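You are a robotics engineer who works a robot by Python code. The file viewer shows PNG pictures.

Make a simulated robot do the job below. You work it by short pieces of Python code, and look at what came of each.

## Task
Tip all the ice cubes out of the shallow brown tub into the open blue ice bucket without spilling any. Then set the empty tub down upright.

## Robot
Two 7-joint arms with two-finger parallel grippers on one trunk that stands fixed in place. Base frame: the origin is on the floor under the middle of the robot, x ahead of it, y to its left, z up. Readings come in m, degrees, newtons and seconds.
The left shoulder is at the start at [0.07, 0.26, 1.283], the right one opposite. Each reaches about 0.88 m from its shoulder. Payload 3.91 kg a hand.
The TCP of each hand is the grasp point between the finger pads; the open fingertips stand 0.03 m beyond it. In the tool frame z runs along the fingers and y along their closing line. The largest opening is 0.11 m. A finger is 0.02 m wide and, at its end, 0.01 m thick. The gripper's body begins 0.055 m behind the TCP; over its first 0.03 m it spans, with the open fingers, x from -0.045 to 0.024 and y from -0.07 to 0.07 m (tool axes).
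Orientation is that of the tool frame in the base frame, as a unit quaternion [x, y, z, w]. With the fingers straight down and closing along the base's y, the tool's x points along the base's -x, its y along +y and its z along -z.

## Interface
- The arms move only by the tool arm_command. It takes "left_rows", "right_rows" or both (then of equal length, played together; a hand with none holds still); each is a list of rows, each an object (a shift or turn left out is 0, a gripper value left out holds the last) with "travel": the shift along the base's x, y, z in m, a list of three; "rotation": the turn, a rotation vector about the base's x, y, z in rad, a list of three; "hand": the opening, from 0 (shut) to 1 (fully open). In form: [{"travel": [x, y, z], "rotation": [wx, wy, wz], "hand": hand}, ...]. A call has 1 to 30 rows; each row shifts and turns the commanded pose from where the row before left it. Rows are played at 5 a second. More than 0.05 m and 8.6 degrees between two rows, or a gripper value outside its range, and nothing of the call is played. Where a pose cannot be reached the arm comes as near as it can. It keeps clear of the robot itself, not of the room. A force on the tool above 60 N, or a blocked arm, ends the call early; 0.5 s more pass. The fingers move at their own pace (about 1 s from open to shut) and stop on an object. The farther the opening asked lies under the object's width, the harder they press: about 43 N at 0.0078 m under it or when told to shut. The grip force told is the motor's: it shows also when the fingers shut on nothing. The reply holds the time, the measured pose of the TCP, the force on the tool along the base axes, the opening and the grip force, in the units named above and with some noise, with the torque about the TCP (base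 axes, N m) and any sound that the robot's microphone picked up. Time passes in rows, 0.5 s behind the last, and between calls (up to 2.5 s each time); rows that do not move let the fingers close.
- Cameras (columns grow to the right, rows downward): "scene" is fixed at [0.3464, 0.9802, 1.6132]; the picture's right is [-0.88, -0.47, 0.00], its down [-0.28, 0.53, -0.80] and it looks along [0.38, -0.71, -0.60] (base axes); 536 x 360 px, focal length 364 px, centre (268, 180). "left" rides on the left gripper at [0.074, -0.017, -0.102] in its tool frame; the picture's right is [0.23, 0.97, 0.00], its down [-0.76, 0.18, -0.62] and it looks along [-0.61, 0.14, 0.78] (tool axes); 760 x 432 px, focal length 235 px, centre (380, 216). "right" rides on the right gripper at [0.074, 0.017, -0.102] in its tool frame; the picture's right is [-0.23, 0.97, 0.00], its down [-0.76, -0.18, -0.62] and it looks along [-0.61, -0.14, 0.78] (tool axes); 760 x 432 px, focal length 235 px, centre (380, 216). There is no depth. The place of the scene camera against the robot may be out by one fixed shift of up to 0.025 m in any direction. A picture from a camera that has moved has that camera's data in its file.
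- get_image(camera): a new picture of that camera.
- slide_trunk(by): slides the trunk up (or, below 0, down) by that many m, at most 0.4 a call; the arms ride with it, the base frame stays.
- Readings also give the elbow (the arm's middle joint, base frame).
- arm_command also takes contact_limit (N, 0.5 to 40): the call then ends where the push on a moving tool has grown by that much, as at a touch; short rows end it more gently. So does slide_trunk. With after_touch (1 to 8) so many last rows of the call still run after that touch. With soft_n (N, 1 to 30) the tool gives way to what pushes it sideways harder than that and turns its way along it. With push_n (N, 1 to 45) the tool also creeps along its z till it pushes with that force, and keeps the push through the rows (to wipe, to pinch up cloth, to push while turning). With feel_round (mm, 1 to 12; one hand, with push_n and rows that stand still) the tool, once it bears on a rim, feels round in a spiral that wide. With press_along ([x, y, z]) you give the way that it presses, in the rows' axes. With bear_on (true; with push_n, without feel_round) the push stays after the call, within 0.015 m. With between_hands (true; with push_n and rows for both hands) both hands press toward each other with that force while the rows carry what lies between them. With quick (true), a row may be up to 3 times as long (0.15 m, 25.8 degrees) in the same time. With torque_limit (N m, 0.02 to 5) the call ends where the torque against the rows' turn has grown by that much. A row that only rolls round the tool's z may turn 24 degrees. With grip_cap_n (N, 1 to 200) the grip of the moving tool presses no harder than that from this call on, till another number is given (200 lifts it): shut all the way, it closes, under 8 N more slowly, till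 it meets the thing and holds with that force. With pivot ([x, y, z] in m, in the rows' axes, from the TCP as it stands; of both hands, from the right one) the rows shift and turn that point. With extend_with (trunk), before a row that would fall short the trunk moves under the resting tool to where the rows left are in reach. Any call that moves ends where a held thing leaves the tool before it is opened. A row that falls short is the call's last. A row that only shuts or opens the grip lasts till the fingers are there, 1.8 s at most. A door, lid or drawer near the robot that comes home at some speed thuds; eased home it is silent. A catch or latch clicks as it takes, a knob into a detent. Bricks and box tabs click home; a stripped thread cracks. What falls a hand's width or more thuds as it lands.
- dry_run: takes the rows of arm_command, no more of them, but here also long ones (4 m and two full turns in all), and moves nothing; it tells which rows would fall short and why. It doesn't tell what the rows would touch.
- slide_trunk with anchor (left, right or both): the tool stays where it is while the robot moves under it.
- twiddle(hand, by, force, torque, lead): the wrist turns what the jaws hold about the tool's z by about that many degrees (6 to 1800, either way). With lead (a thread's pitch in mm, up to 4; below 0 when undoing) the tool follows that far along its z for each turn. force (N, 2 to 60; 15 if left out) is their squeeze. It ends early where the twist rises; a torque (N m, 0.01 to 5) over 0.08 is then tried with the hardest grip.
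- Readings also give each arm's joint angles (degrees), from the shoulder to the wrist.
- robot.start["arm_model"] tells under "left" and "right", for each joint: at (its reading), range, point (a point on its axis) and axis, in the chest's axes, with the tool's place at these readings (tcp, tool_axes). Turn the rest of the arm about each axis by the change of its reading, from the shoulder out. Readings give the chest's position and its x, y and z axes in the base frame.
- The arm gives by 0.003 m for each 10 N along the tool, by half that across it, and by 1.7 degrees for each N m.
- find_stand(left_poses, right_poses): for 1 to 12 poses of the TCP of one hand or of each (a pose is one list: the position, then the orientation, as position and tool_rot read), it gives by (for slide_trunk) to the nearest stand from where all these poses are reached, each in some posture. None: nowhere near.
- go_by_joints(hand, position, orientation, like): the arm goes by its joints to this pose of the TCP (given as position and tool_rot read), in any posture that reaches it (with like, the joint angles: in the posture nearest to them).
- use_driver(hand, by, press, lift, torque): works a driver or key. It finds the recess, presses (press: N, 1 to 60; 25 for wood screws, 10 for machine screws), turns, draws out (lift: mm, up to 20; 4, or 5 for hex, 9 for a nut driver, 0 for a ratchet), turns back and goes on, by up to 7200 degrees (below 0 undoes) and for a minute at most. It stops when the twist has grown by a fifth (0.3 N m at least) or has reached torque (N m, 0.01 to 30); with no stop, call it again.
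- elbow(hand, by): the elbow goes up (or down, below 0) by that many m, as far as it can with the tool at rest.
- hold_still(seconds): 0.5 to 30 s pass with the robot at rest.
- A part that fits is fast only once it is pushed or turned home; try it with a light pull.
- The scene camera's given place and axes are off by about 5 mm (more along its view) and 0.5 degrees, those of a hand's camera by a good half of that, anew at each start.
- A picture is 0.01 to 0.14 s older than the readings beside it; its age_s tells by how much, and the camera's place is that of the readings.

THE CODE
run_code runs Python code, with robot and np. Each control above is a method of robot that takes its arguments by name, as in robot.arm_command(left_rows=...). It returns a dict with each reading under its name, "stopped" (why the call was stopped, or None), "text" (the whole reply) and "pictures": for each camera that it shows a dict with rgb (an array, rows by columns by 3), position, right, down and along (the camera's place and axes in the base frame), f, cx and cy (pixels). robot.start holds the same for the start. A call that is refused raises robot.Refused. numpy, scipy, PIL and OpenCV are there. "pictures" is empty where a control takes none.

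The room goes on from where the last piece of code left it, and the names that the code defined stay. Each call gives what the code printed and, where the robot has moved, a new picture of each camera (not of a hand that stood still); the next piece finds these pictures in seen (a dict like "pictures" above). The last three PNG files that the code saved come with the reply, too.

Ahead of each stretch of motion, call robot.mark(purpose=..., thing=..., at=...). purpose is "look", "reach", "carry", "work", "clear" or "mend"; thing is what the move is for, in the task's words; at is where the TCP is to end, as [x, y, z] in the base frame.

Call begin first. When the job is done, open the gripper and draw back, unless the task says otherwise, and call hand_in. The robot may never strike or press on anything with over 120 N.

Request:
begin()

```text
The code runs in /workdir/runs/start0.
t: 0.0
left_position: [0.2594, 0.3765, 1.3942]
left_tool_rot: [-0.001, 1.0, -0.001, 0.0]
left_wrist_force: [0.0, -0.1, 0.0]
left_ft_torque: [0.01, -0.03, 0.01]
left_grip_width: 0.1101
left_grasp_force: 0.0
left_joint angles: [15.3, 146.7, 24.3, 124.1, -78.9, 67.6, 136.9]
left_elbow: [0.0096, 0.4588, 1.5987]
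right_position: [0.379, 0.0765, 1.2656]
right_tool_rot: [-0.001, 1.0, 0.0, 0.0]
right_wrist_force: [-0.9, 0.4, 0.0]
right_ft_torque: [-0.01, -0.01, 0.03]
right_grip_width: 0.11
right_grasp_force: 0.1
right_joint angles: [147.6, -9.8, -111.6, 99.0, -44.3, 50.4, -150.9]
right_elbow: [0.2762, -0.1667, 1.5893]
trunk travel left (down, up): [-0.793, 0.147]
chest position: [0.0003, 0.0012, 1.2834]
chest axes: [[1.0, 0.0004, -0.0001], [-0.0004, 1.0, -0.0002], [0.0001, 0.0002, 1.0]]
at 0 s; pictures: scene, right, left
```

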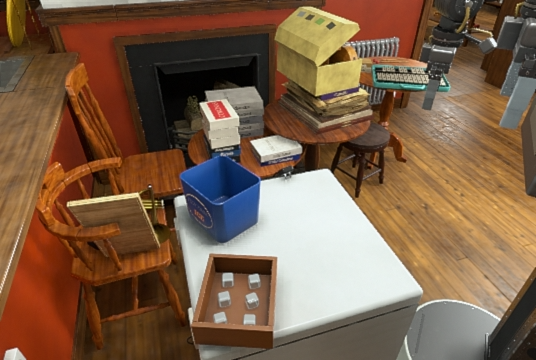

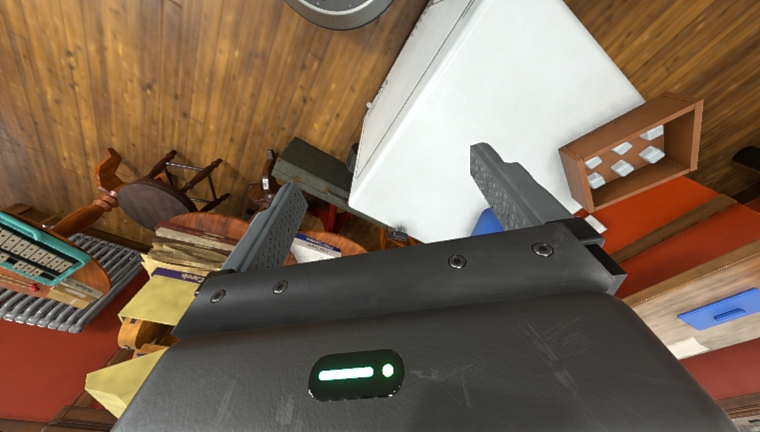

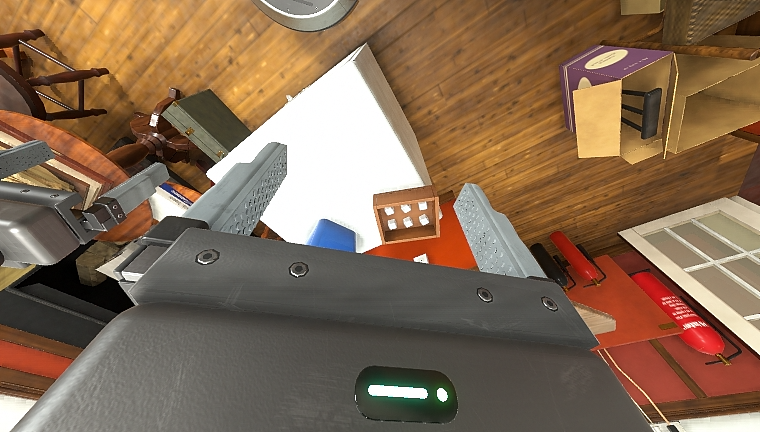

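```python
from PIL import Image
import json
S=robot.start
print(S.keys())
for k,p in S['pictures'].items():
    print(k,{a:(b if a!='rgb' else b.shape) for a,b in p.items()})
print(S['arm_model'])
def crop(p,box,s,name):
    im=Image.fromarray(p['rgb']).crop(box)
    im=im.resize((im.width*s,im.height*s),Image.BICUBIC); im.save(name)
P0=S['pictures']
crop(P0['scene'],(160,140,320,360),6,'a.png')
crop(P0['right'],(540,70,720,240),6,'b.png')
crop(P0['left'],(290,160,460,270),7,'c.png')
```

```text
dict_keys(['stopped', 'text', 't', 'left_position', 'left_tool_rot', 'left_wrist_force', 'left_ft_torque', 'left_grip_width', 'left_grasp_force', 'left_joint angles', 'left_elbow', 'right_position', 'right_tool_rot', 'right_wrist_force', 'right_ft_torque', 'right_grip_width', 'right_grasp_force', 'right_joint angles', 'right_elbow', 'trunk travel left (down, up)', 'chest position', 'chest axes', 'pictures', 'arm_model'])
scene {'position': array([0.3464, 0.9802, 1.6132]), 'right': array([-0.8811, -0.473 ,  0.    ]), 'down': array([-0.2819,  0.5252, -0.8029]), 'along': array([ 0.3798, -0.7074, -0.5961]), 'f': 363.9, 'cx': 268.0, 'cy': 180.0, 'age_s': 0.077, 'rgb': (360, 536, 3)}
right {'position': array([0.3061, 0.0928, 1.3686]), 'right': array([ 0.2268,  0.9739, -0.001 ]), 'down': array([ 0.7625, -0.177 ,  0.6223]), 'along': array([ 0.6059, -0.1419, -0.7828]), 'f': 234.7, 'cx': 380.0, 'cy': 216.0, 'age_s': 0.029, 'rgb': (432, 760, 3)}
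left {'position': array([0.1841, 0.3599, 1.4968]), 'right': array([-0.2284,  0.9735, -0.0011]), 'down': array([0.761 , 0.1793, 0.6235]), 'along': array([ 0.6072,  0.1416, -0.7818]), 'f': 234.7, 'cx': 380.0, 'cy': 216.0, 'age_s': 0.038, 'rgb': (432, 760, 3)}
{'left': {'at': [15.35, 146.68, 24.31, 124.15, -78.9, 67.62, 136.88], 'range': [[-66.0, 170.0], [-23.0, 147.0], [-147.0, 147.0], [2.0, 144.0], [-84.0, 84.0], [-115.0, 115.0], [-172.0, 172.0]], 'point': [[0.0699, 0.1875, 0.0001], [0.0699, 0.2599, 0.0001], [0.0448, 0.3222, 0.0916], [0.0116, 0.457, 0.3193], [0.2062, 0.3275, 0.3312], [0.2585, 0.3766, 0.3017], [0.2585, 0.3765, 0.2467]], 'axis': [[0.0, -1.0, -0.0002], [0.9643, -0.0001, 0.2647], [0.2212, -0.5492, -0.8059], [0.5296, 0.7615, -0.3736], [-0.2766, -0.2613, -0.9248], [-0.6849, 0.7286, -0.001], [-0.0008, 0.0006, 1.0]], 'slides': [False, False, False, False, False, False, False], 'tcp': [0.2587, 0.3765, 0.1117], 'tool_axes': [[-1.0, -0.0019, -0.0008], [-0.0018, 1.0, -0.0006], [0.0008, -0.0006, -1.0]]}, 'right': {'at': [147.62, -9.76, -111.59, 98.99, -44.34, 50.38, -150.93], 'range': [[-66.0, 170.0], [-23.0, 147.0], [-147.0, 147.0], [2.0, 144.0], [-84.0, 84.0], [-115.0, 115.0], [-172.0, 172.0]], 'point': [[0.0699, -0.1881, 0.0], [0.0699, -0.2604, 0.0], [0.1298, -0.2412, 0.0945], [0.2766, -0.1679, 0.3048], [0.3266, 0.0456, 0.2229], [0.3788, 0.0747, 0.1735], [0.3788, 0.0747, 0.1185]], 'axis': [[0.0, -1.0, -0.0002], [0.8446, 0.0001, -0.5355], [0.5277, 0.1693, 0.8324], [-0.8187, 0.3625, 0.4453], [0.5566, 0.3104, 0.7706], [-0.4869, 0.8735, -0.0001], [0.0005, 0.0001, -1.0]], 'slides': [False, False, False, False, False, False, False], 'tcp': [0.3789, 0.0747, -0.0165], 'tool_axes': [[-1.0, -0.0012, -0.0005], [-0.0012, 1.0, 0.0001], [0.0005, 0.0001, -1.0]]}}
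at 0 s; pictures: a.png, b.png, c.png
```

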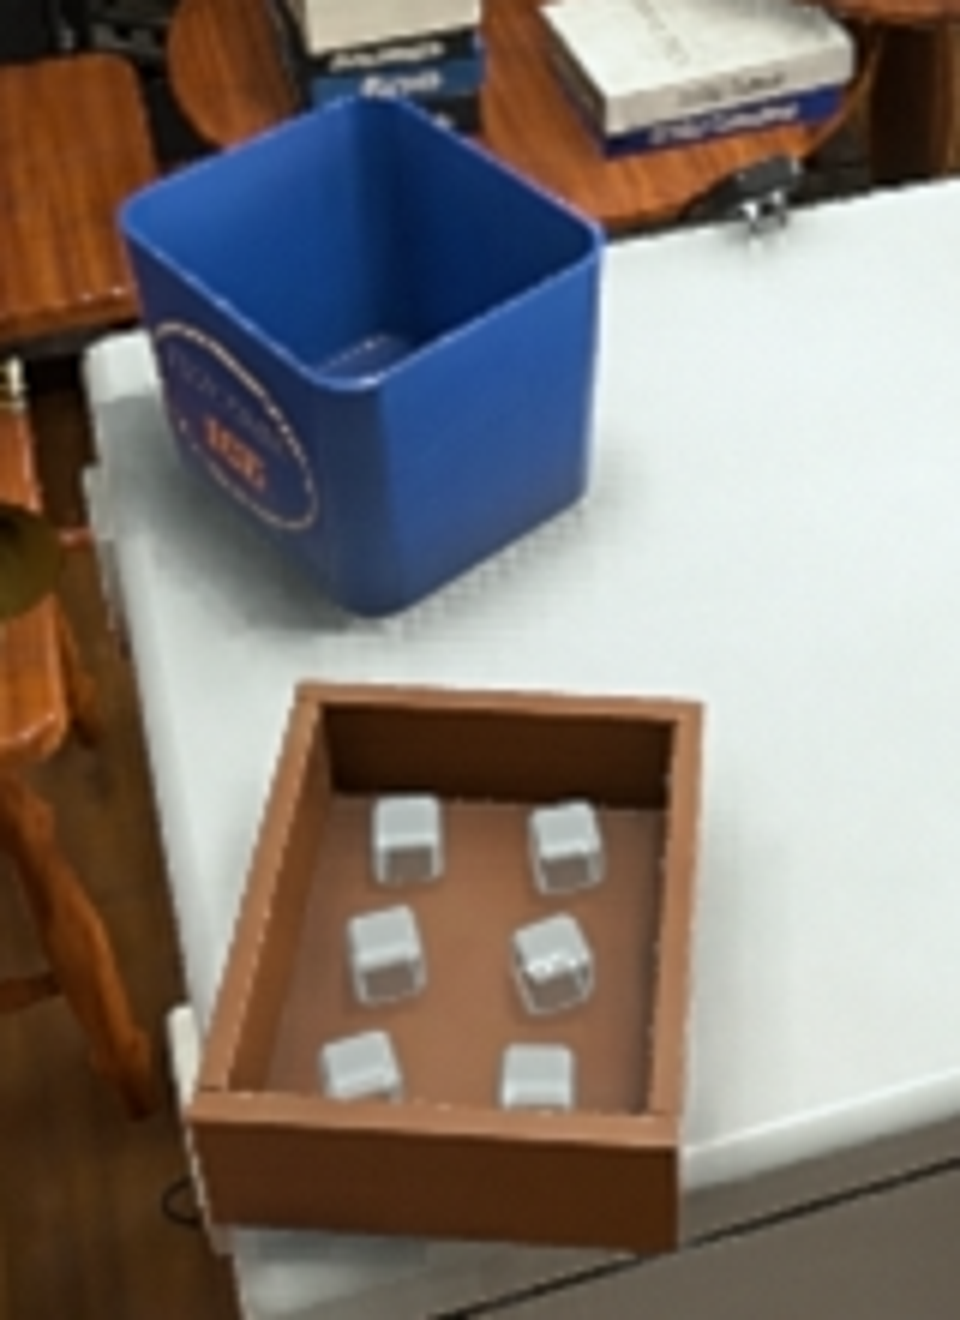

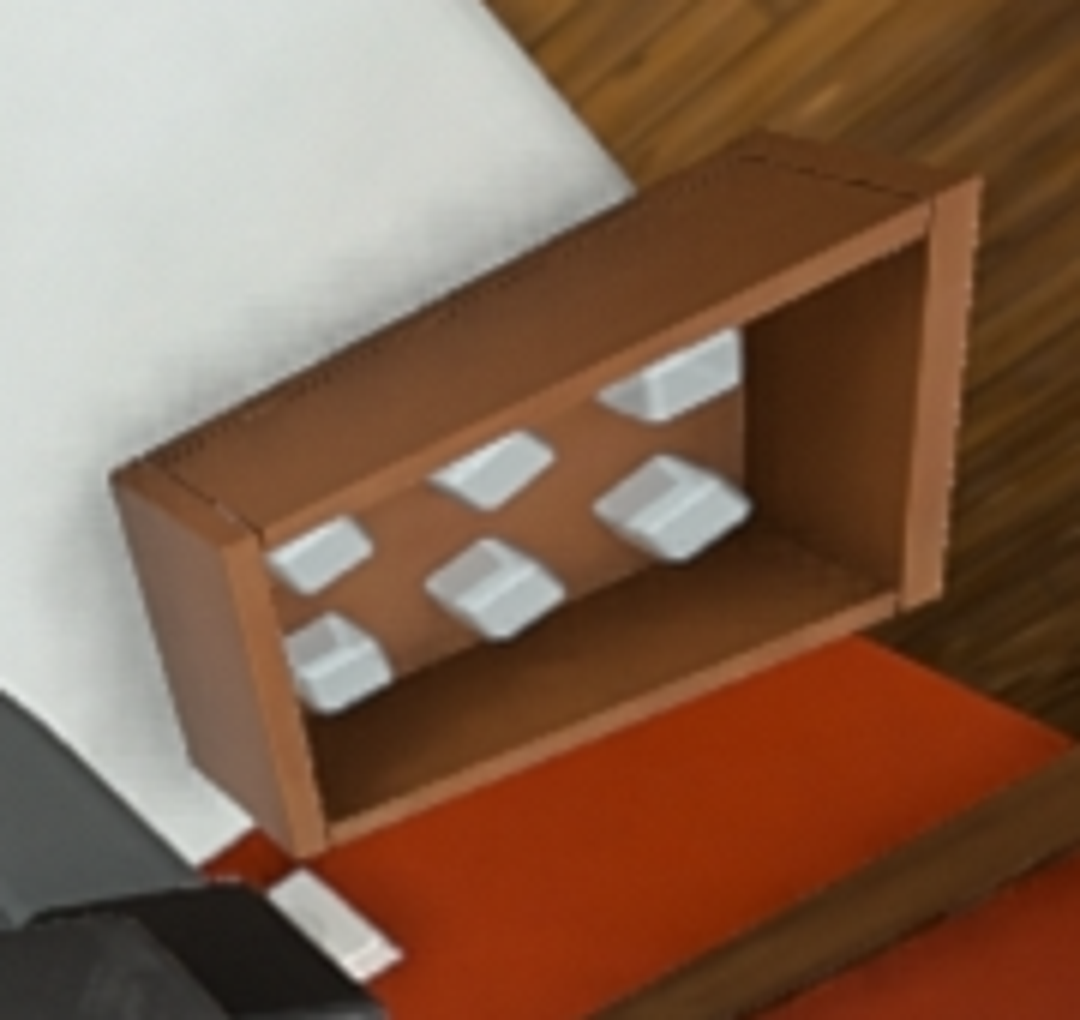

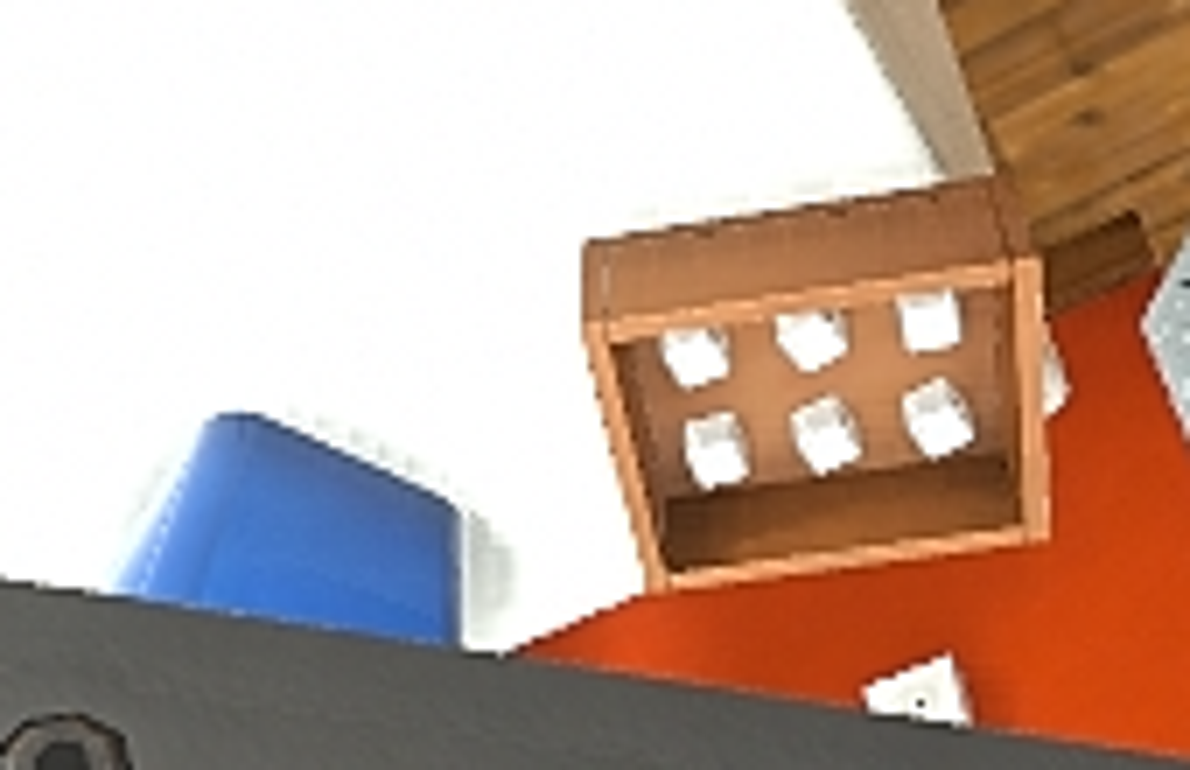

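```python
from scipy.spatial.transform import Rotation as R
from scipy.optimize import least_squares
np.set_printoptions(precision=4,suppress=True)
def ray(p,uv):
    d=p['along']+p['right']*(uv[0]-p['cx'])/p['f']+p['down']*(uv[1]-p['cy'])/p['f']
    return np.array(p['position']),d/np.linalg.norm(d)
def proj(p,X):
    d=np.asarray(X)-p['position']; z=d@p['along']
    return np.stack([p['cx']+p['f']*(d@p['right'])/z,p['cy']+p['f']*(d@p['down'])/z],-1)
def tri(obs):
    A=np.zeros((3,3));b=np.zeros(3)
    for p,uv in obs:
        o,d=ray(p,uv);M=np.eye(3)-np.outer(d,d);A+=M;b+=M@o
    X=np.linalg.solve(A,b)
    return X,[np.round(proj(p,X)-uv,1) for p,uv in obs]
def onz(p,uv,z):
    o,d=ray(p,uv);return o+d*(z-o[2])/d[2]
sc=lambda u,v:(P0['scene'],np.array([160+u/6,140+v/6]))
rc=lambda u,v:(P0['right'],np.array([540+u/6,70+v/6]))
lc=lambda u,v:(P0['left'],np.array([290+u/7,160+v/7]))
O={'A':[sc(298,682),rc(293,860),lc(648,593)],'B':[sc(704,703),rc(225,545),lc(585,325)],'C':[sc(681,1146),rc(982,175),lc(1042,257)],'D':[sc(187,1118),rc(942,597),lc(1049,540)],
'Bb':[rc(110,475),lc(585,242)],'Cb':[sc(677,1253),rc(765,128),lc(1020,172)]}
for k,o in O.items():
    print(k,*tri(o),' hands:',*tri(o[-2:]))
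```

```text
A [0.7623 0.504  0.9197] [array([1.8, 2.3]), array([-1. ,  0.9]), array([-0. ,  1.5])]  hands: [0.7549 0.502  0.9221] [array([-0.2, -0.7]), array([-0.1,  0.5])]
B [0.6055 0.4369 0.9226] [array([2.4, 2.6]), array([-0.9,  1.5]), array([-0.4,  1.8])]  hands: [0.6001 0.4367 0.9229] [array([-0.2, -0.8]), array([-0.1,  0.5])]
C [0.5251 0.6148 0.9248] [array([2.1, 2.3]), array([-0.8,  0.3]), array([-0.7,  1.8])]  hands: [0.523  0.6164 0.9226] [array([-0.3, -1.5]), array([-0.1,  0.9])]
D [0.6802 0.6841 0.9224] [array([1.9, 2.1]), array([-1.6,  0.2]), array([-0. ,  1.7])]  hands: [0.6742 0.6807 0.9252] [array([-0.4, -1.4]), array([-0.1,  0.9])]
Bb [0.6004 0.4352 0.8596] [array([-0.3, -1.1]), array([-0.1,  0.8])]  hands: [0.6004 0.4352 0.8596] [array([-0.3, -1.1]), array([-0.1,  0.8])]
Cb [0.5248 0.6167 0.8581] [array([2.1, 2.6]), array([-0.2, -0.3]), array([-1.1,  2.1])]  hands: [0.5238 0.6206 0.8527] [array([-0.4, -1.9]), array([-0.1,  1.1])]
at 0 s; pictures: none, as the robot has not moved
```

```python
O['Ab']=[rc(190,765)];O['Db']=[sc(213,1222)]
def boxpts(x):
    cx,cy,yaw,w,l,z0,z1=x[:7]
    u=np.array([np.cos(yaw),np.sin(yaw),0]);v=np.array([-np.sin(yaw),np.cos(yaw),0]);c=np.array([cx,cy,0])
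    out={}
    for k,(a,b) in dict(A=(1,-1),B=(-1,-1),C=(-1,1),D=(1,1)).items():
        out[k]=c+a*w/2*u+b*l/2*v+[0,0,z1];out[k+'b']=c+a*w/2*u+b*l/2*v+[0,0,z0]
    return out
def adj(p,d):
    q=dict(p);r=R.from_rotvec(d[3:6]);q['position']=p['position']+d[:3]
    for k in('right','down','along'):q[k]=r.apply(p[k])
    return q
def res(x):
    cams={id(P0['scene']):adj(P0['scene'],x[7:13]),id(P0['right']):adj(P0['right'],x[13:19]),id(P0['left']):adj(P0['left'],x[19:25])}
    B=boxpts(x);r=[]
    for k,o in O.items():
        for p,uv in o:r+=list((proj(cams[id(p)],B[k])-uv)/0.5)
    r+=list(x[7:10]/0.015)+list(x[10:13]/0.008)+list(x[13:16]/0.003)+list(x[16:19]/0.005)+list(x[19:22]/0.003)+list(x[22:25]/0.005)
    return np.array(r)
f=least_squares(res,np.r_[0.64,0.56,0.4,0.167,0.195,0.857,0.922,np.zeros(18)])
print(f.x,np.abs(f.fun).max())
SC=adj(P0['scene'],f.x[7:13]);RC=adj(P0['right'],f.x[13:19]);LC=adj(P0['left'],f.x[19:25]);scadj=f.x[7:13]
zt=f.x[5]
print(boxpts(f.x))
for n,uv in dict(farleft=(174,197),farright=(329,169),nearright=(423,291),left2=(200,358),near=(275,336)).items():print(n,onz(SC,uv,zt))
for n,uv in dict(a=(366,44),b=(433,184),c=(207,174),d=(362,253)).items():print('L',n,onz(LC,uv,zt))
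for uv in [(375,615),(585,500),(190,480)]:print('bb',onz(SC,sc(*uv)[1],zt))
for uv in [(225,412),(458,515)]:print('bbL',onz(LC,lc(*uv)[1],zt))
for z in(0.98,1.0,1.02,1.04):
    print(z,[onz(SC,sc(*uv)[1],z)[:2] for uv in[(120,215),(375,95),(605,238),(345,388)]])
crop(P0['scene'],(0,0,536,360),3,'a.png')
crop(P0['right'],(330,0,720,270),4,'b.png')
crop(P0['left'],(190,20,490,290),4,'c.png')
```

```text
[ 0.6386  0.5611  0.4128  0.1674  0.197   0.8556  0.9218 -0.0044  0.0049
 -0.0082 -0.0009 -0.0018 -0.0132 -0.001  -0.0005  0.0007 -0.003   0.0001
  0.0043  0.0011  0.0003 -0.0004  0.0007 -0.0019  0.0013] 1.644004568572878
{'A': array([0.7548, 0.5044, 0.9218]), 'Ab': array([0.7548, 0.5044, 0.8556]), 'B': array([0.6015, 0.4373, 0.9218]), 'Bb': array([0.6015, 0.4373, 0.8556]), 'C': array([0.5224, 0.6177, 0.9218]), 'Cb': array([0.5224, 0.6177, 0.8556]), 'D': array([0.6757, 0.6848, 0.9218]), 'Db': array([0.6757, 0.6848, 0.8556])}
farleft [1.0392 0.3104 0.8556]
farright [ 0.6455 -0.0736  0.8556]
nearright [0.2619 0.3179 0.8556]
left2 [0.6482 0.7056 0.8556]
near [0.5313 0.5899 0.8556]
L a [0.2192 0.336  0.8556]
L b [0.5205 0.6106 0.8556]
L c [ 0.6465 -0.0756  0.8556]
L d [0.8862 0.4511 0.8556]
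bb [0.7874 0.4077 0.8556]
bb [0.7377 0.2941 0.8556]
bb [0.921  0.3727 0.8556]
bbL [0.7445 0.2817 0.8556]
bbL [0.7875 0.4079 0.8556]
0.98 [array([0.9712, 0.3365]), array([0.9201, 0.188 ]), array([0.7516, 0.2441]), array([0.8004, 0.3948])]
1.0 [array([0.9511, 0.3573]), array([0.9016, 0.2135]), array([0.7385, 0.2678]), array([0.7858, 0.4137])]
1.02 [array([0.9309, 0.378 ]), array([0.8831, 0.239 ]), array([0.7254, 0.2915]), array([0.7711, 0.4326])]
1.04 [array([0.9108, 0.3988]), array([0.8646, 0.2645]), array([0.7122, 0.3152]), array([0.7564, 0.4515])]
at 0 s; pictures: a.png, b.png, c.png
```

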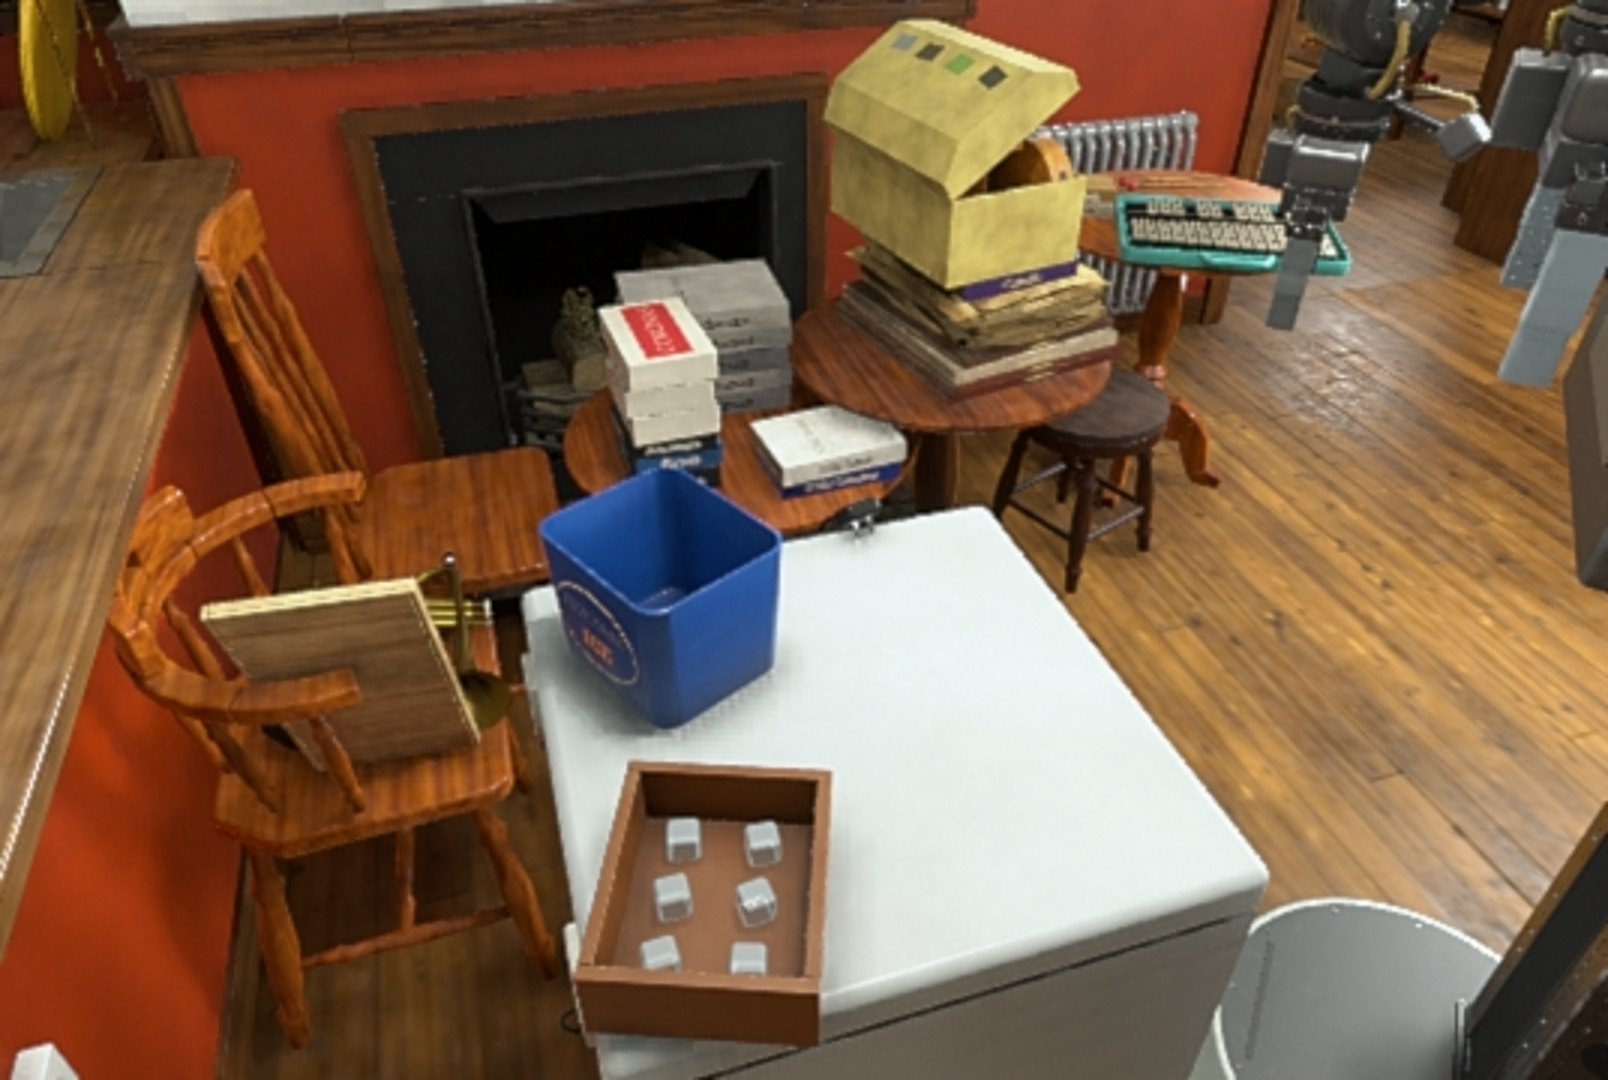

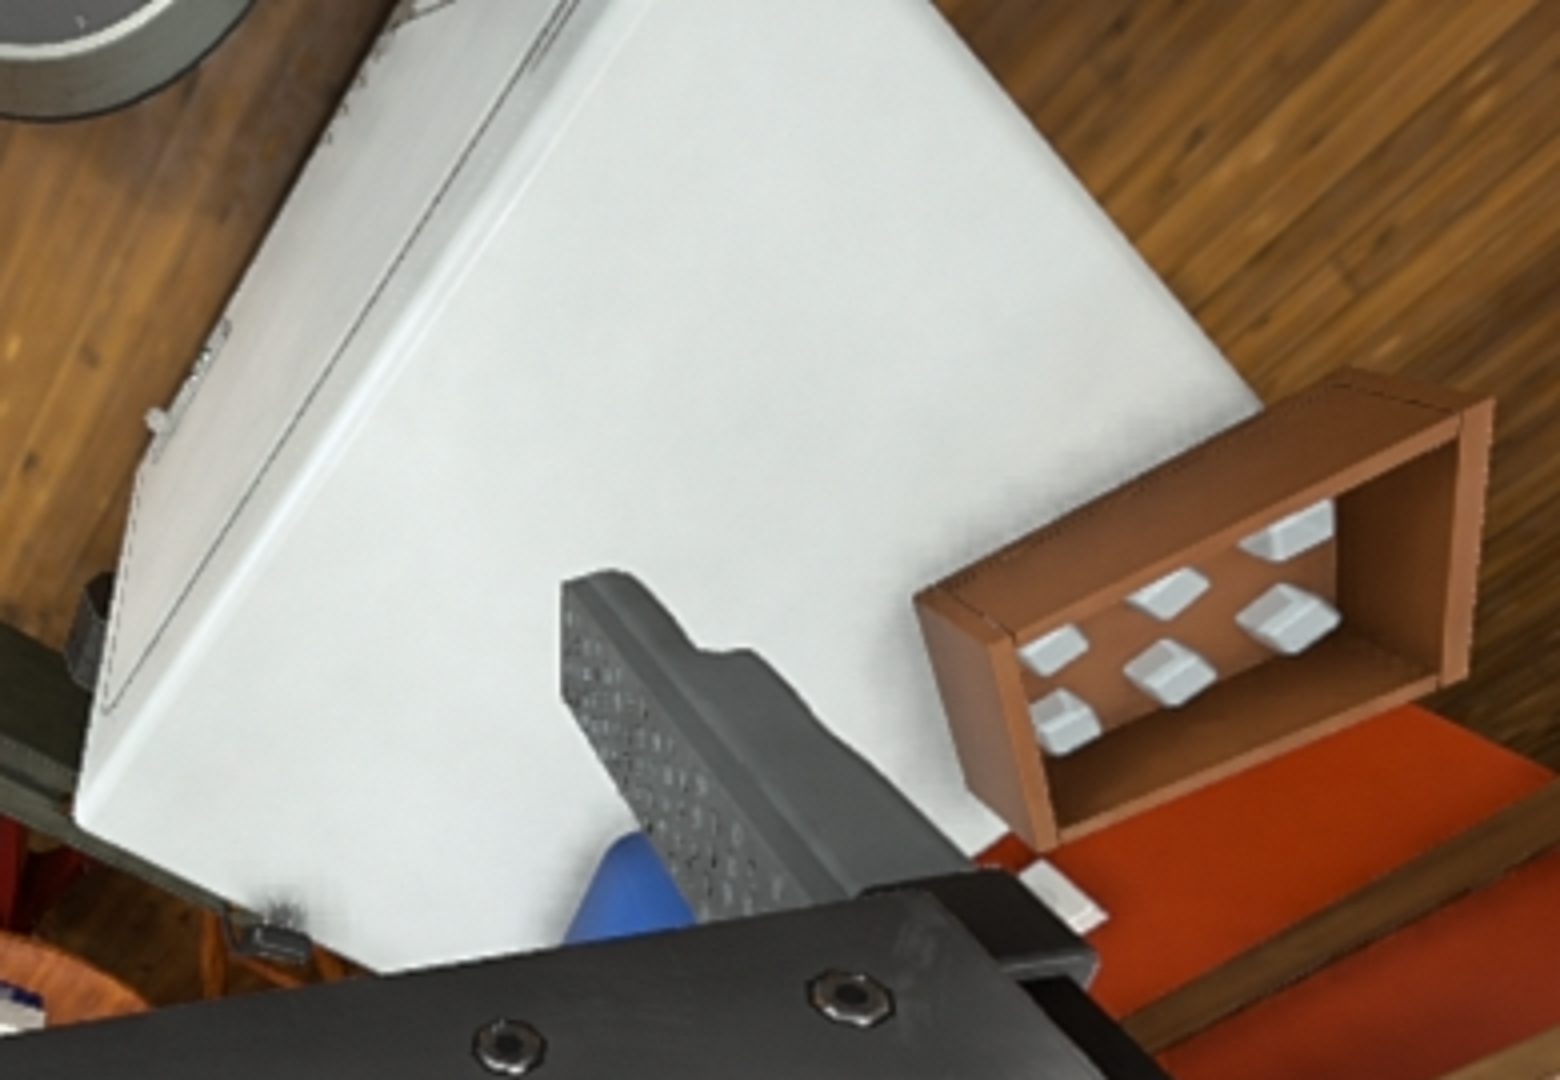

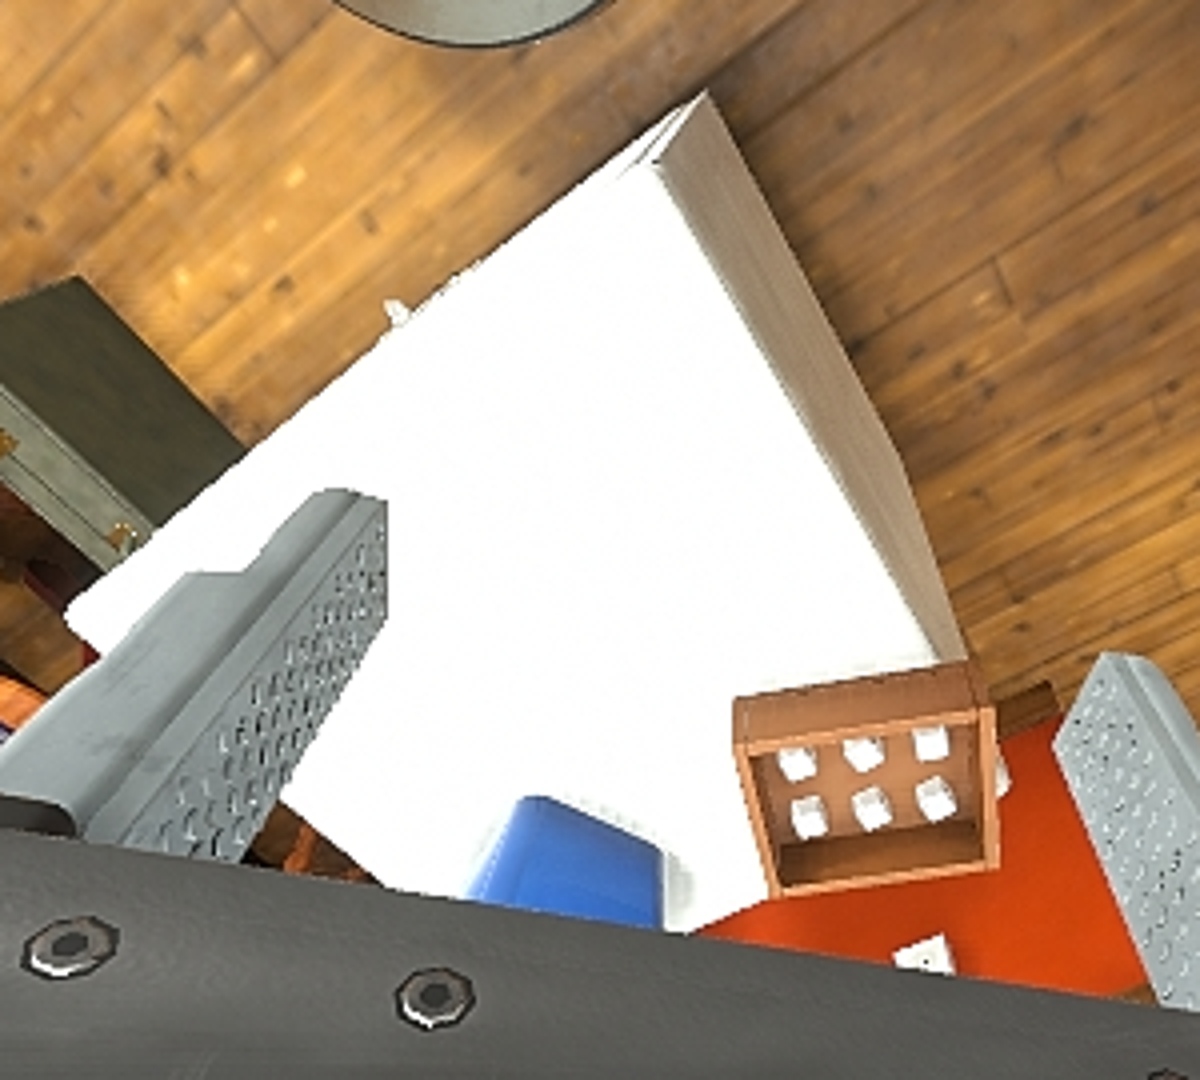

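```python
import cv2
ims=[robot.get_image(camera='scene')['pictures']['scene']['rgb'].astype(float) for i in range(4)]
av=np.mean(ims,0).astype(np.uint8)
SC['rgb']=av
def rsq(cx,cy,yaw,w,l,r,z,n=12):
    pts=[]
    for k,(a,b) in enumerate([(1,1),(-1,1),(-1,-1),(1,-1)]):
        for t in np.linspace(k*np.pi/2,(k+1)*np.pi/2,n):
            pts.append([a*(w/2-r)+r*np.cos(t),b*(l/2-r)+r*np.sin(t),0])
    return R.from_euler('z',yaw).apply(pts)+[cx,cy,z]
def dpoly(P,q):
    A=P;B=np.roll(P,-1,0);t=np.clip(((q-A)*(B-A)).sum(1)/(((B-A)**2).sum(1)+1e-12),0,1)
    return np.min(np.linalg.norm(A+t[:,None]*(B-A)-q,axis=1))
rim=[(120,215),(135,192),(230,145),(335,100),(375,93),(410,105),(500,162),(590,218),(605,240),(590,268),(490,325),(385,383),(345,391),(305,380),(215,308),(130,240)]
bot=[(375,617),(345,610),(405,608),(490,560),(575,510),(587,490),(185,480)]
botL=[(215,417),(240,411),(300,435),(370,466),(440,497),(458,513)]
botR=[(330+612/4,840/4),(330+635/4,831/4)]
def resb(x):
    cx,cy,yaw,w,r,z,wb=x
    T=rsq(cx,cy,yaw,w,w,r,z);B=rsq(cx,cy,yaw,wb,wb,r*wb/w,zt)
    return [dpoly(proj(SC,T),sc(*q)[1]) for q in rim]+[dpoly(proj(SC,B),sc(*q)[1]) for q in bot]+[dpoly(proj(LC,B),lc(*q)[1]) for q in botL]+[dpoly(proj(RC,B),np.array(q)) for q in botR]
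fb=least_squares(resb,[0.84,0.32,-0.32,0.17,0.02,1.005,0.15],x_scale=[1,1,10,1,1,1,1]);print(fb.x,np.round(fb.fun,1))
def overlay(p,polys,box,s,name):
    im=np.array(Image.fromarray(p['rgb']).crop(box).resize(((box[2]-box[0])*s,(box[3]-box[1])*s),Image.BICUBIC))
    for P in polys:
        q=((proj(p,P)-box[:2])*s).astype(np.int32);cv2.polylines(im,[q],True,(0,255,0),1)
    Image.fromarray(im).save(name)
cx,cy,yaw,w,r,z,wb=fb.x
BT=rsq(cx,cy,yaw,w,w,r,z);BB=rsq(cx,cy,yaw,wb,wb,r*wb/w,zt)
bp=boxpts(f.x);TT=np.array([bp[k] for k in 'ABCD']);TB=np.array([bp[k+'b'] for k in 'ABCD'])
overlay(SC,[BT,BB,TT,TB],(160,140,320,360),6,'a.png');overlay(LC,[BT,BB,TT,TB],(290,160,460,270),7,'b.png')
Rt=R.from_euler('z',f.x[2]);ct=np.array([f.x[0],f.x[1],zt])
for uv in [(407,818),(565,825),(383,933),(550,940),(360,1058),(538,1068)]:print('cube',Rt.inv().apply(onz(SC,sc(*uv)[1],zt+0.034)-ct))
for uv in [(322,703),(678,720),(652,1115),(228,1093)]:print('inner',Rt.inv().apply(onz(SC,sc(*uv)[1],f.x[6])-ct))
for uv in [(375,835),(441,835)]:print('cubew',Rt.inv().apply(onz(SC,sc(*uv)[1],zt+0.034)-ct))
for h in (0.004,0.008,0.012):print('floor',h,Rt.inv().apply(onz(SC,sc(335,793)[1],zt+h)-ct))
```

```text
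[ 0.8371  0.3212 -0.3609  0.1826  0.0402  1.007   0.1654] [0.9 1.6 1.8 1.5 0.9 1.1 2.5 1.6 0.2 0.8 1.1 1.5 1.1 0.6 2.5 1.3 0.  1.2
 0.1 0.5 1.  0.5 0.1 0.7 0.1 0.5 0.2 0.1 0.1 0.  0.3]
cube [ 0.0351 -0.0575  0.034 ]
cube [-0.0292 -0.0582  0.034 ]
cube [ 0.0358 -0.0024  0.034 ]
cube [-0.0288 -0.0035  0.034 ]
cube [0.0354 0.0514 0.034 ]
cube [-0.03    0.0512  0.034 ]
inner [ 0.0727 -0.0876  0.0662]
inner [-0.0731 -0.0881  0.0662]
inner [-0.074   0.0869  0.0662]
inner [0.0723 0.0883 0.0662]
cubew [ 0.0466 -0.0483  0.034 ]
cubew [ 0.0201 -0.05    0.034 ]
floor 0.004 [ 0.0736 -0.0923  0.004 ]
floor 0.008 [ 0.0727 -0.0891  0.008 ]
floor 0.012 [ 0.0717 -0.0859  0.012 ]
at 0 s; pictures: a.png, b.png
```

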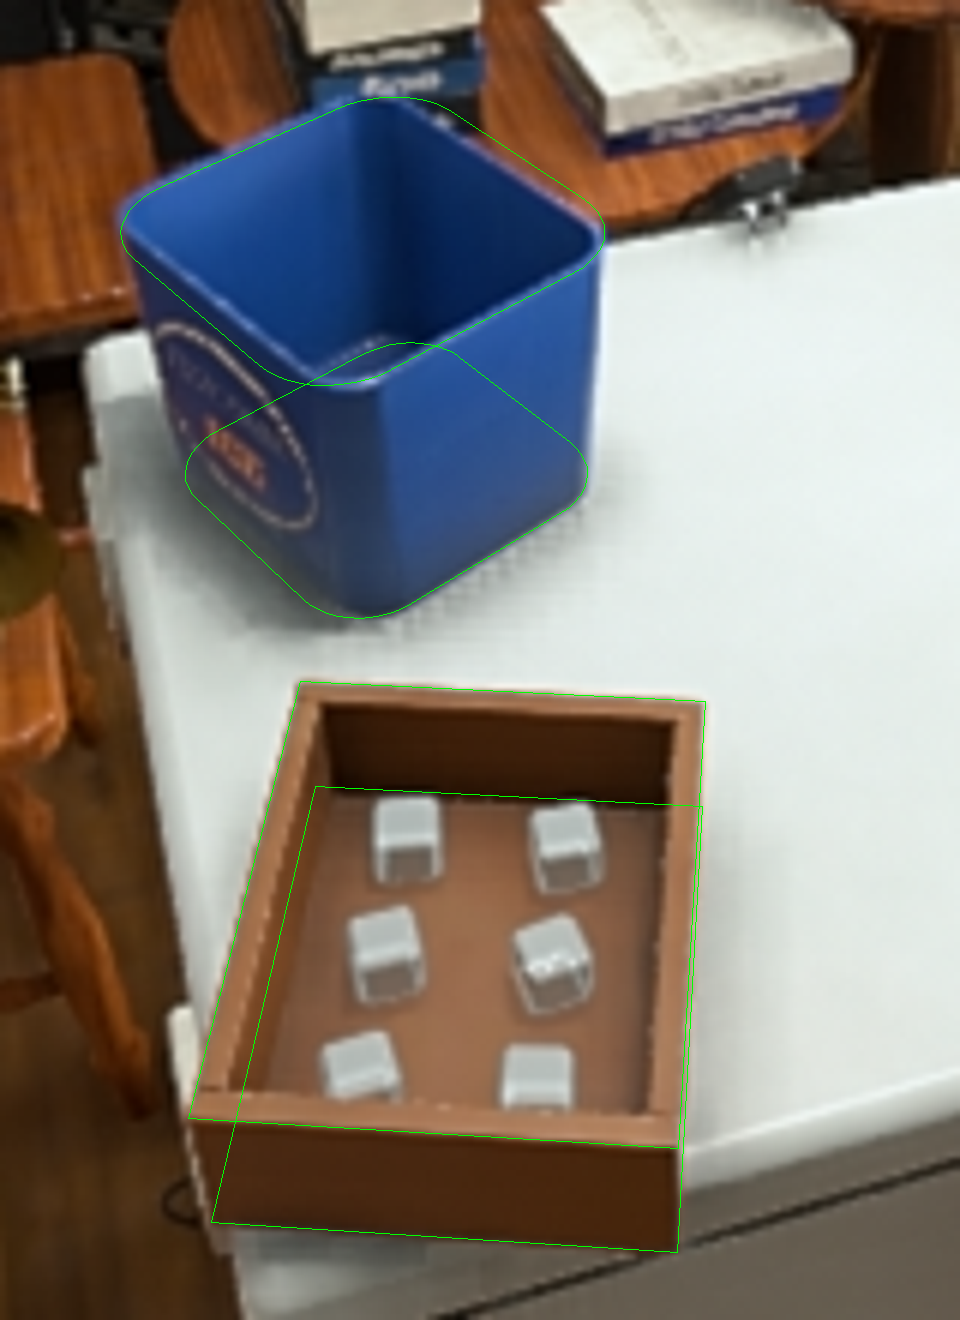

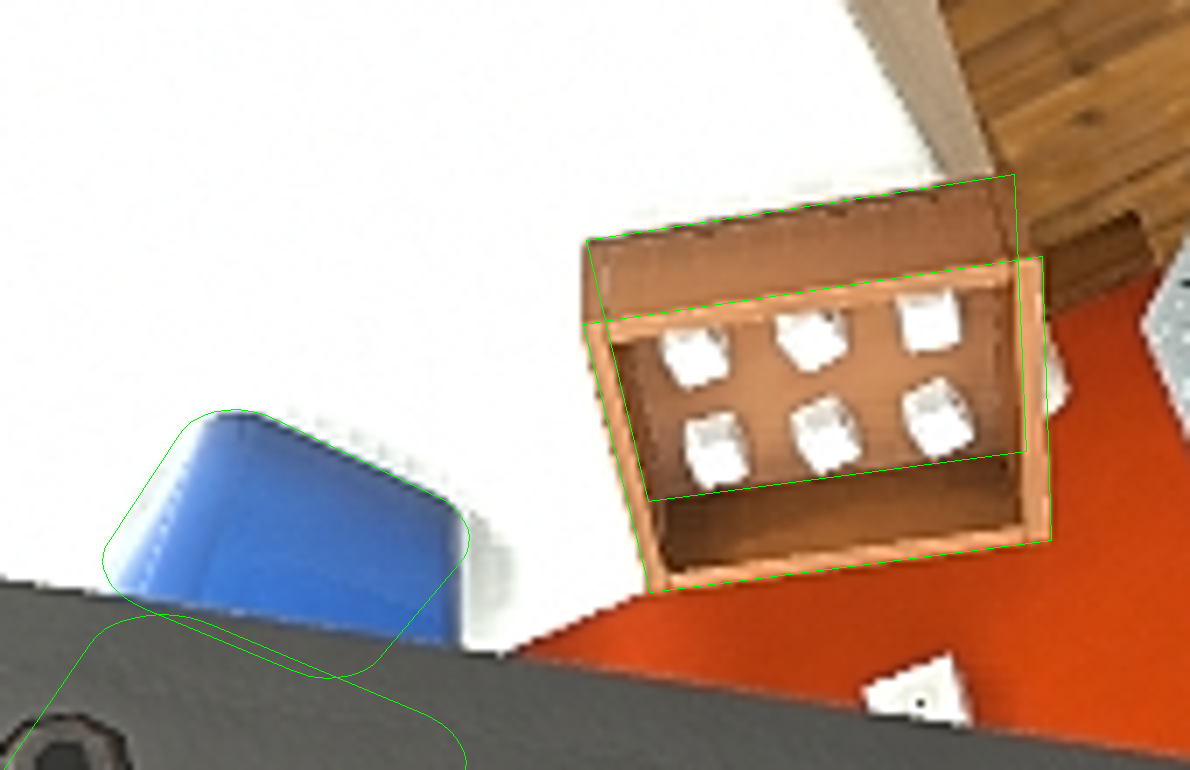

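```python
def bk(x):
    cx,cy,yaw,w,l,r,z,k=x
    return rsq(cx,cy,yaw,w,l,r,z),rsq(cx,cy,yaw,w*k,l*k,r*k,zt)
def resb(x):
    T,B=bk(x)
    return [dpoly(proj(SC,T),sc(*q)[1]) for q in rim]+[dpoly(proj(SC,B),sc(*q)[1]) for q in bot]+[dpoly(proj(LC,B),lc(*q)[1]) for q in botL]+[dpoly(proj(RC,B),np.array(q)) for q in botR]
fb=least_squares(resb,[0.84,0.32,-0.32,0.19,0.17,0.02,1.005,0.9],x_scale=[1,1,10,1,1,1,1,5]);print(fb.x,np.round(fb.fun,1))
BT,BB=bk(fb.x)
overlay(SC,[BT,BB,TT,TB],(160,140,320,260),6,'a.png')
M=S['arm_model']['left'];q0=np.radians(M['at']);AX=np.array(M['axis']);AX/=np.linalg.norm(AX,axis=1)[:,None];PT=np.array(M['point']);RG=np.radians(M['range'])
def rod(a,t):
    K=np.array([[0,-a[2],a[1]],[a[2],0,-a[0]],[-a[1],a[0],0]]);return np.eye(3)+np.sin(t)*K+(1-np.cos(t))*K@K
def fk(q):
    Rm=np.eye(3);t=np.zeros(3);ax=[];pt=[]
    for i in range(7):
        ax.append(Rm@AX[i]);pt.append(Rm@PT[i]+t)
        r=rod(AX[i],q[i]-q0[i]);t=Rm@(PT[i]-r@PT[i])+t;Rm=Rm@r
    p=Rm@np.array(M['tcp'])+t;ax=np.array(ax);pt=np.array(pt)
    J=np.vstack([np.cross(ax,p-pt).T,ax.T])
    return p,Rm@np.array(M['tool_axes']).T,J,pt
mid=RG.mean(1);half=(RG[:,1]-RG[:,0])/2
def ik(p,Rm,q,cz=1.2834,n=60,null=0.05):
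    p=np.array(p)-[0,0,cz];q=q.copy()
    for i in range(n):
        pp,RR,J,pt=fk(q);e=np.r_[p-pp,0.3*R.from_matrix(Rm@RR.T).as_rotvec()];J=J.copy();J[3:]*=0.3
        Ji=J.T@np.linalg.inv(J@J.T+1e-4*np.eye(6));dq=Ji@e
        if i<n-6:dq+=(np.eye(7)-Ji@J)@(-null*((q-mid)/half)**5*6)
        dq*=min(1,0.3/(np.abs(dq).max()+1e-9));q=np.clip(q+dq,RG[:,0],RG[:,1])
    return q,np.linalg.norm(e),pt[3]+[0,0,cz]
W,L,H=f.x[3],f.x[4],f.x[6]-f.x[5]
def grasp(e,flip,u=-0.016,dep=0.014):
    e=np.radians(e);z=np.array([np.cos(e),0,-np.sin(e)]);y=np.array([0,-1. if flip else 1.,0])
    return np.array([u,L/2-0.005,H-dep]),R.from_matrix(np.c_[np.cross(y,z),y,z])
lip=np.array([W/2-0.01,-L/2+0.01,H])
def tubR(phi,th,al=-45):
    return R.from_euler('z',phi,degrees=True)*R.from_euler('y',th,degrees=True)*R.from_euler('z',-al,degrees=True)
bc=np.array([fb.x[0],fb.x[1],fb.x[6]])
rng=np.random.default_rng(0)
def best(p,r,cz,n=8):
    o=[]
    for i in range(n):
        q,e,el=ik(p,r.as_matrix(),np.radians([40,30,0,70,0,0,0])+rng.normal(0,1,7)*[.4,.4,.8,.3,.5,.6,1.8],cz)
        if e<1e-3:o.append((round(np.degrees((half-np.abs(q-mid)).min())),np.degrees(q).round().astype(int).tolist(),el.round(2).tolist()))
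    return sorted(o,reverse=True)[:1]
for cz in (1.2834,1.18):
  for flip in(0,1):
    for e in (45,60):
        gp,gr=grasp(e,flip);print(cz,flip,e,'grasp',best(ct+Rt.apply(gp),Rt*gr,cz))
        for phi in(-80,-108,-135):
            T=tubR(phi,125);d=np.array([np.cos(np.radians(phi)),np.sin(np.radians(phi)),0])
            print('    ',phi,best(bc-0.025*d+[0,0,0.02]+T.apply(gp-lip),T*gr,cz))
```

```text
[ 0.8414  0.3188 -0.3393  0.195   0.1672  0.0314  1.0042  0.9086] [0.4 0.  0.3 0.1 0.2 0.2 0.1 0.2 0.2 0.  0.  0.2 0.4 0.  0.2 0.3 0.1 0.2
 0.4 0.2 0.8 0.3 0.9 0.5 0.3 0.6 0.5 0.3 0.1 0.  0.1]
1.2834 0 45 grasp [(49, [21, 60, -21, 79, -35, -35, 84], [0.17, 0.58, 1.11])]
     -80 []
     -108 []
     -135 [(44, [74, 21, -84, 69, 29, -59, -82], [0.42, 0.37, 1.19])]
1.2834 0 60 grasp [(35, [38, 14, 41, 72, 28, -80, -50], [0.31, 0.37, 1.01])]
     -80 []
     -108 []
     -135 [(27, [68, 10, -81, 51, 57, -48, -102], [0.42, 0.29, 1.15])]
1.2834 1 45 grasp [(61, [51, 70, -75, 80, -23, -27, -74], [0.2, 0.61, 1.19])]
     -80 []
     -108 []
     -135 [(37, [62, 14, -58, 68, 38, -48, 67], [0.41, 0.33, 1.12])]
1.2834 1 60 grasp [(38, [62, 65, -77, 69, -46, -18, -71], [0.24, 0.59, 1.2])]
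     -80 []
     -108 []
     -135 [(23, [57, 0, -42, 53, 53, -22, 49], [0.4, 0.24, 1.1])]
1.18 0 45 grasp [(35, [37, 70, -33, 87, -49, -34, 102], [0.18, 0.61, 1.08])]
     -80 []
     -108 [(19, [90, -4, -88, 21, 2, -67, -58], [0.45, 0.2, 1.18])]
     -135 [(46, [83, 23, -79, 74, 10, -64, -73], [0.43, 0.38, 1.15])]
1.18 0 60 grasp [(21, [73, 69, -73, 75, -63, -19, 112], [0.23, 0.6, 1.14])]
     -80 []
     -108 []
     -135 [(39, [85, 16, -96, 62, 43, -67, -85], [0.44, 0.34, 1.14])]
1.18 1 45 grasp [(43, [63, 76, -71, 88, -41, -28, -69], [0.18, 0.62, 1.13])]
     -80 []
     -108 [(16, [89, -5, -85, 18, 10, -65, 114], [0.44, 0.19, 1.18])]
     -135 [(36, [68, 13, -50, 71, 33, -55, 61], [0.42, 0.32, 1.06])]
1.18 1 60 grasp [(25, [83, 69, -87, 76, -59, -16, -64], [0.23, 0.6, 1.16])]
     -80 []
     -108 []
     -135 [(33, [78, 14, -83, 60, 51, -59, 78], [0.44, 0.32, 1.11])]
at 0 s; pictures: a.png
```

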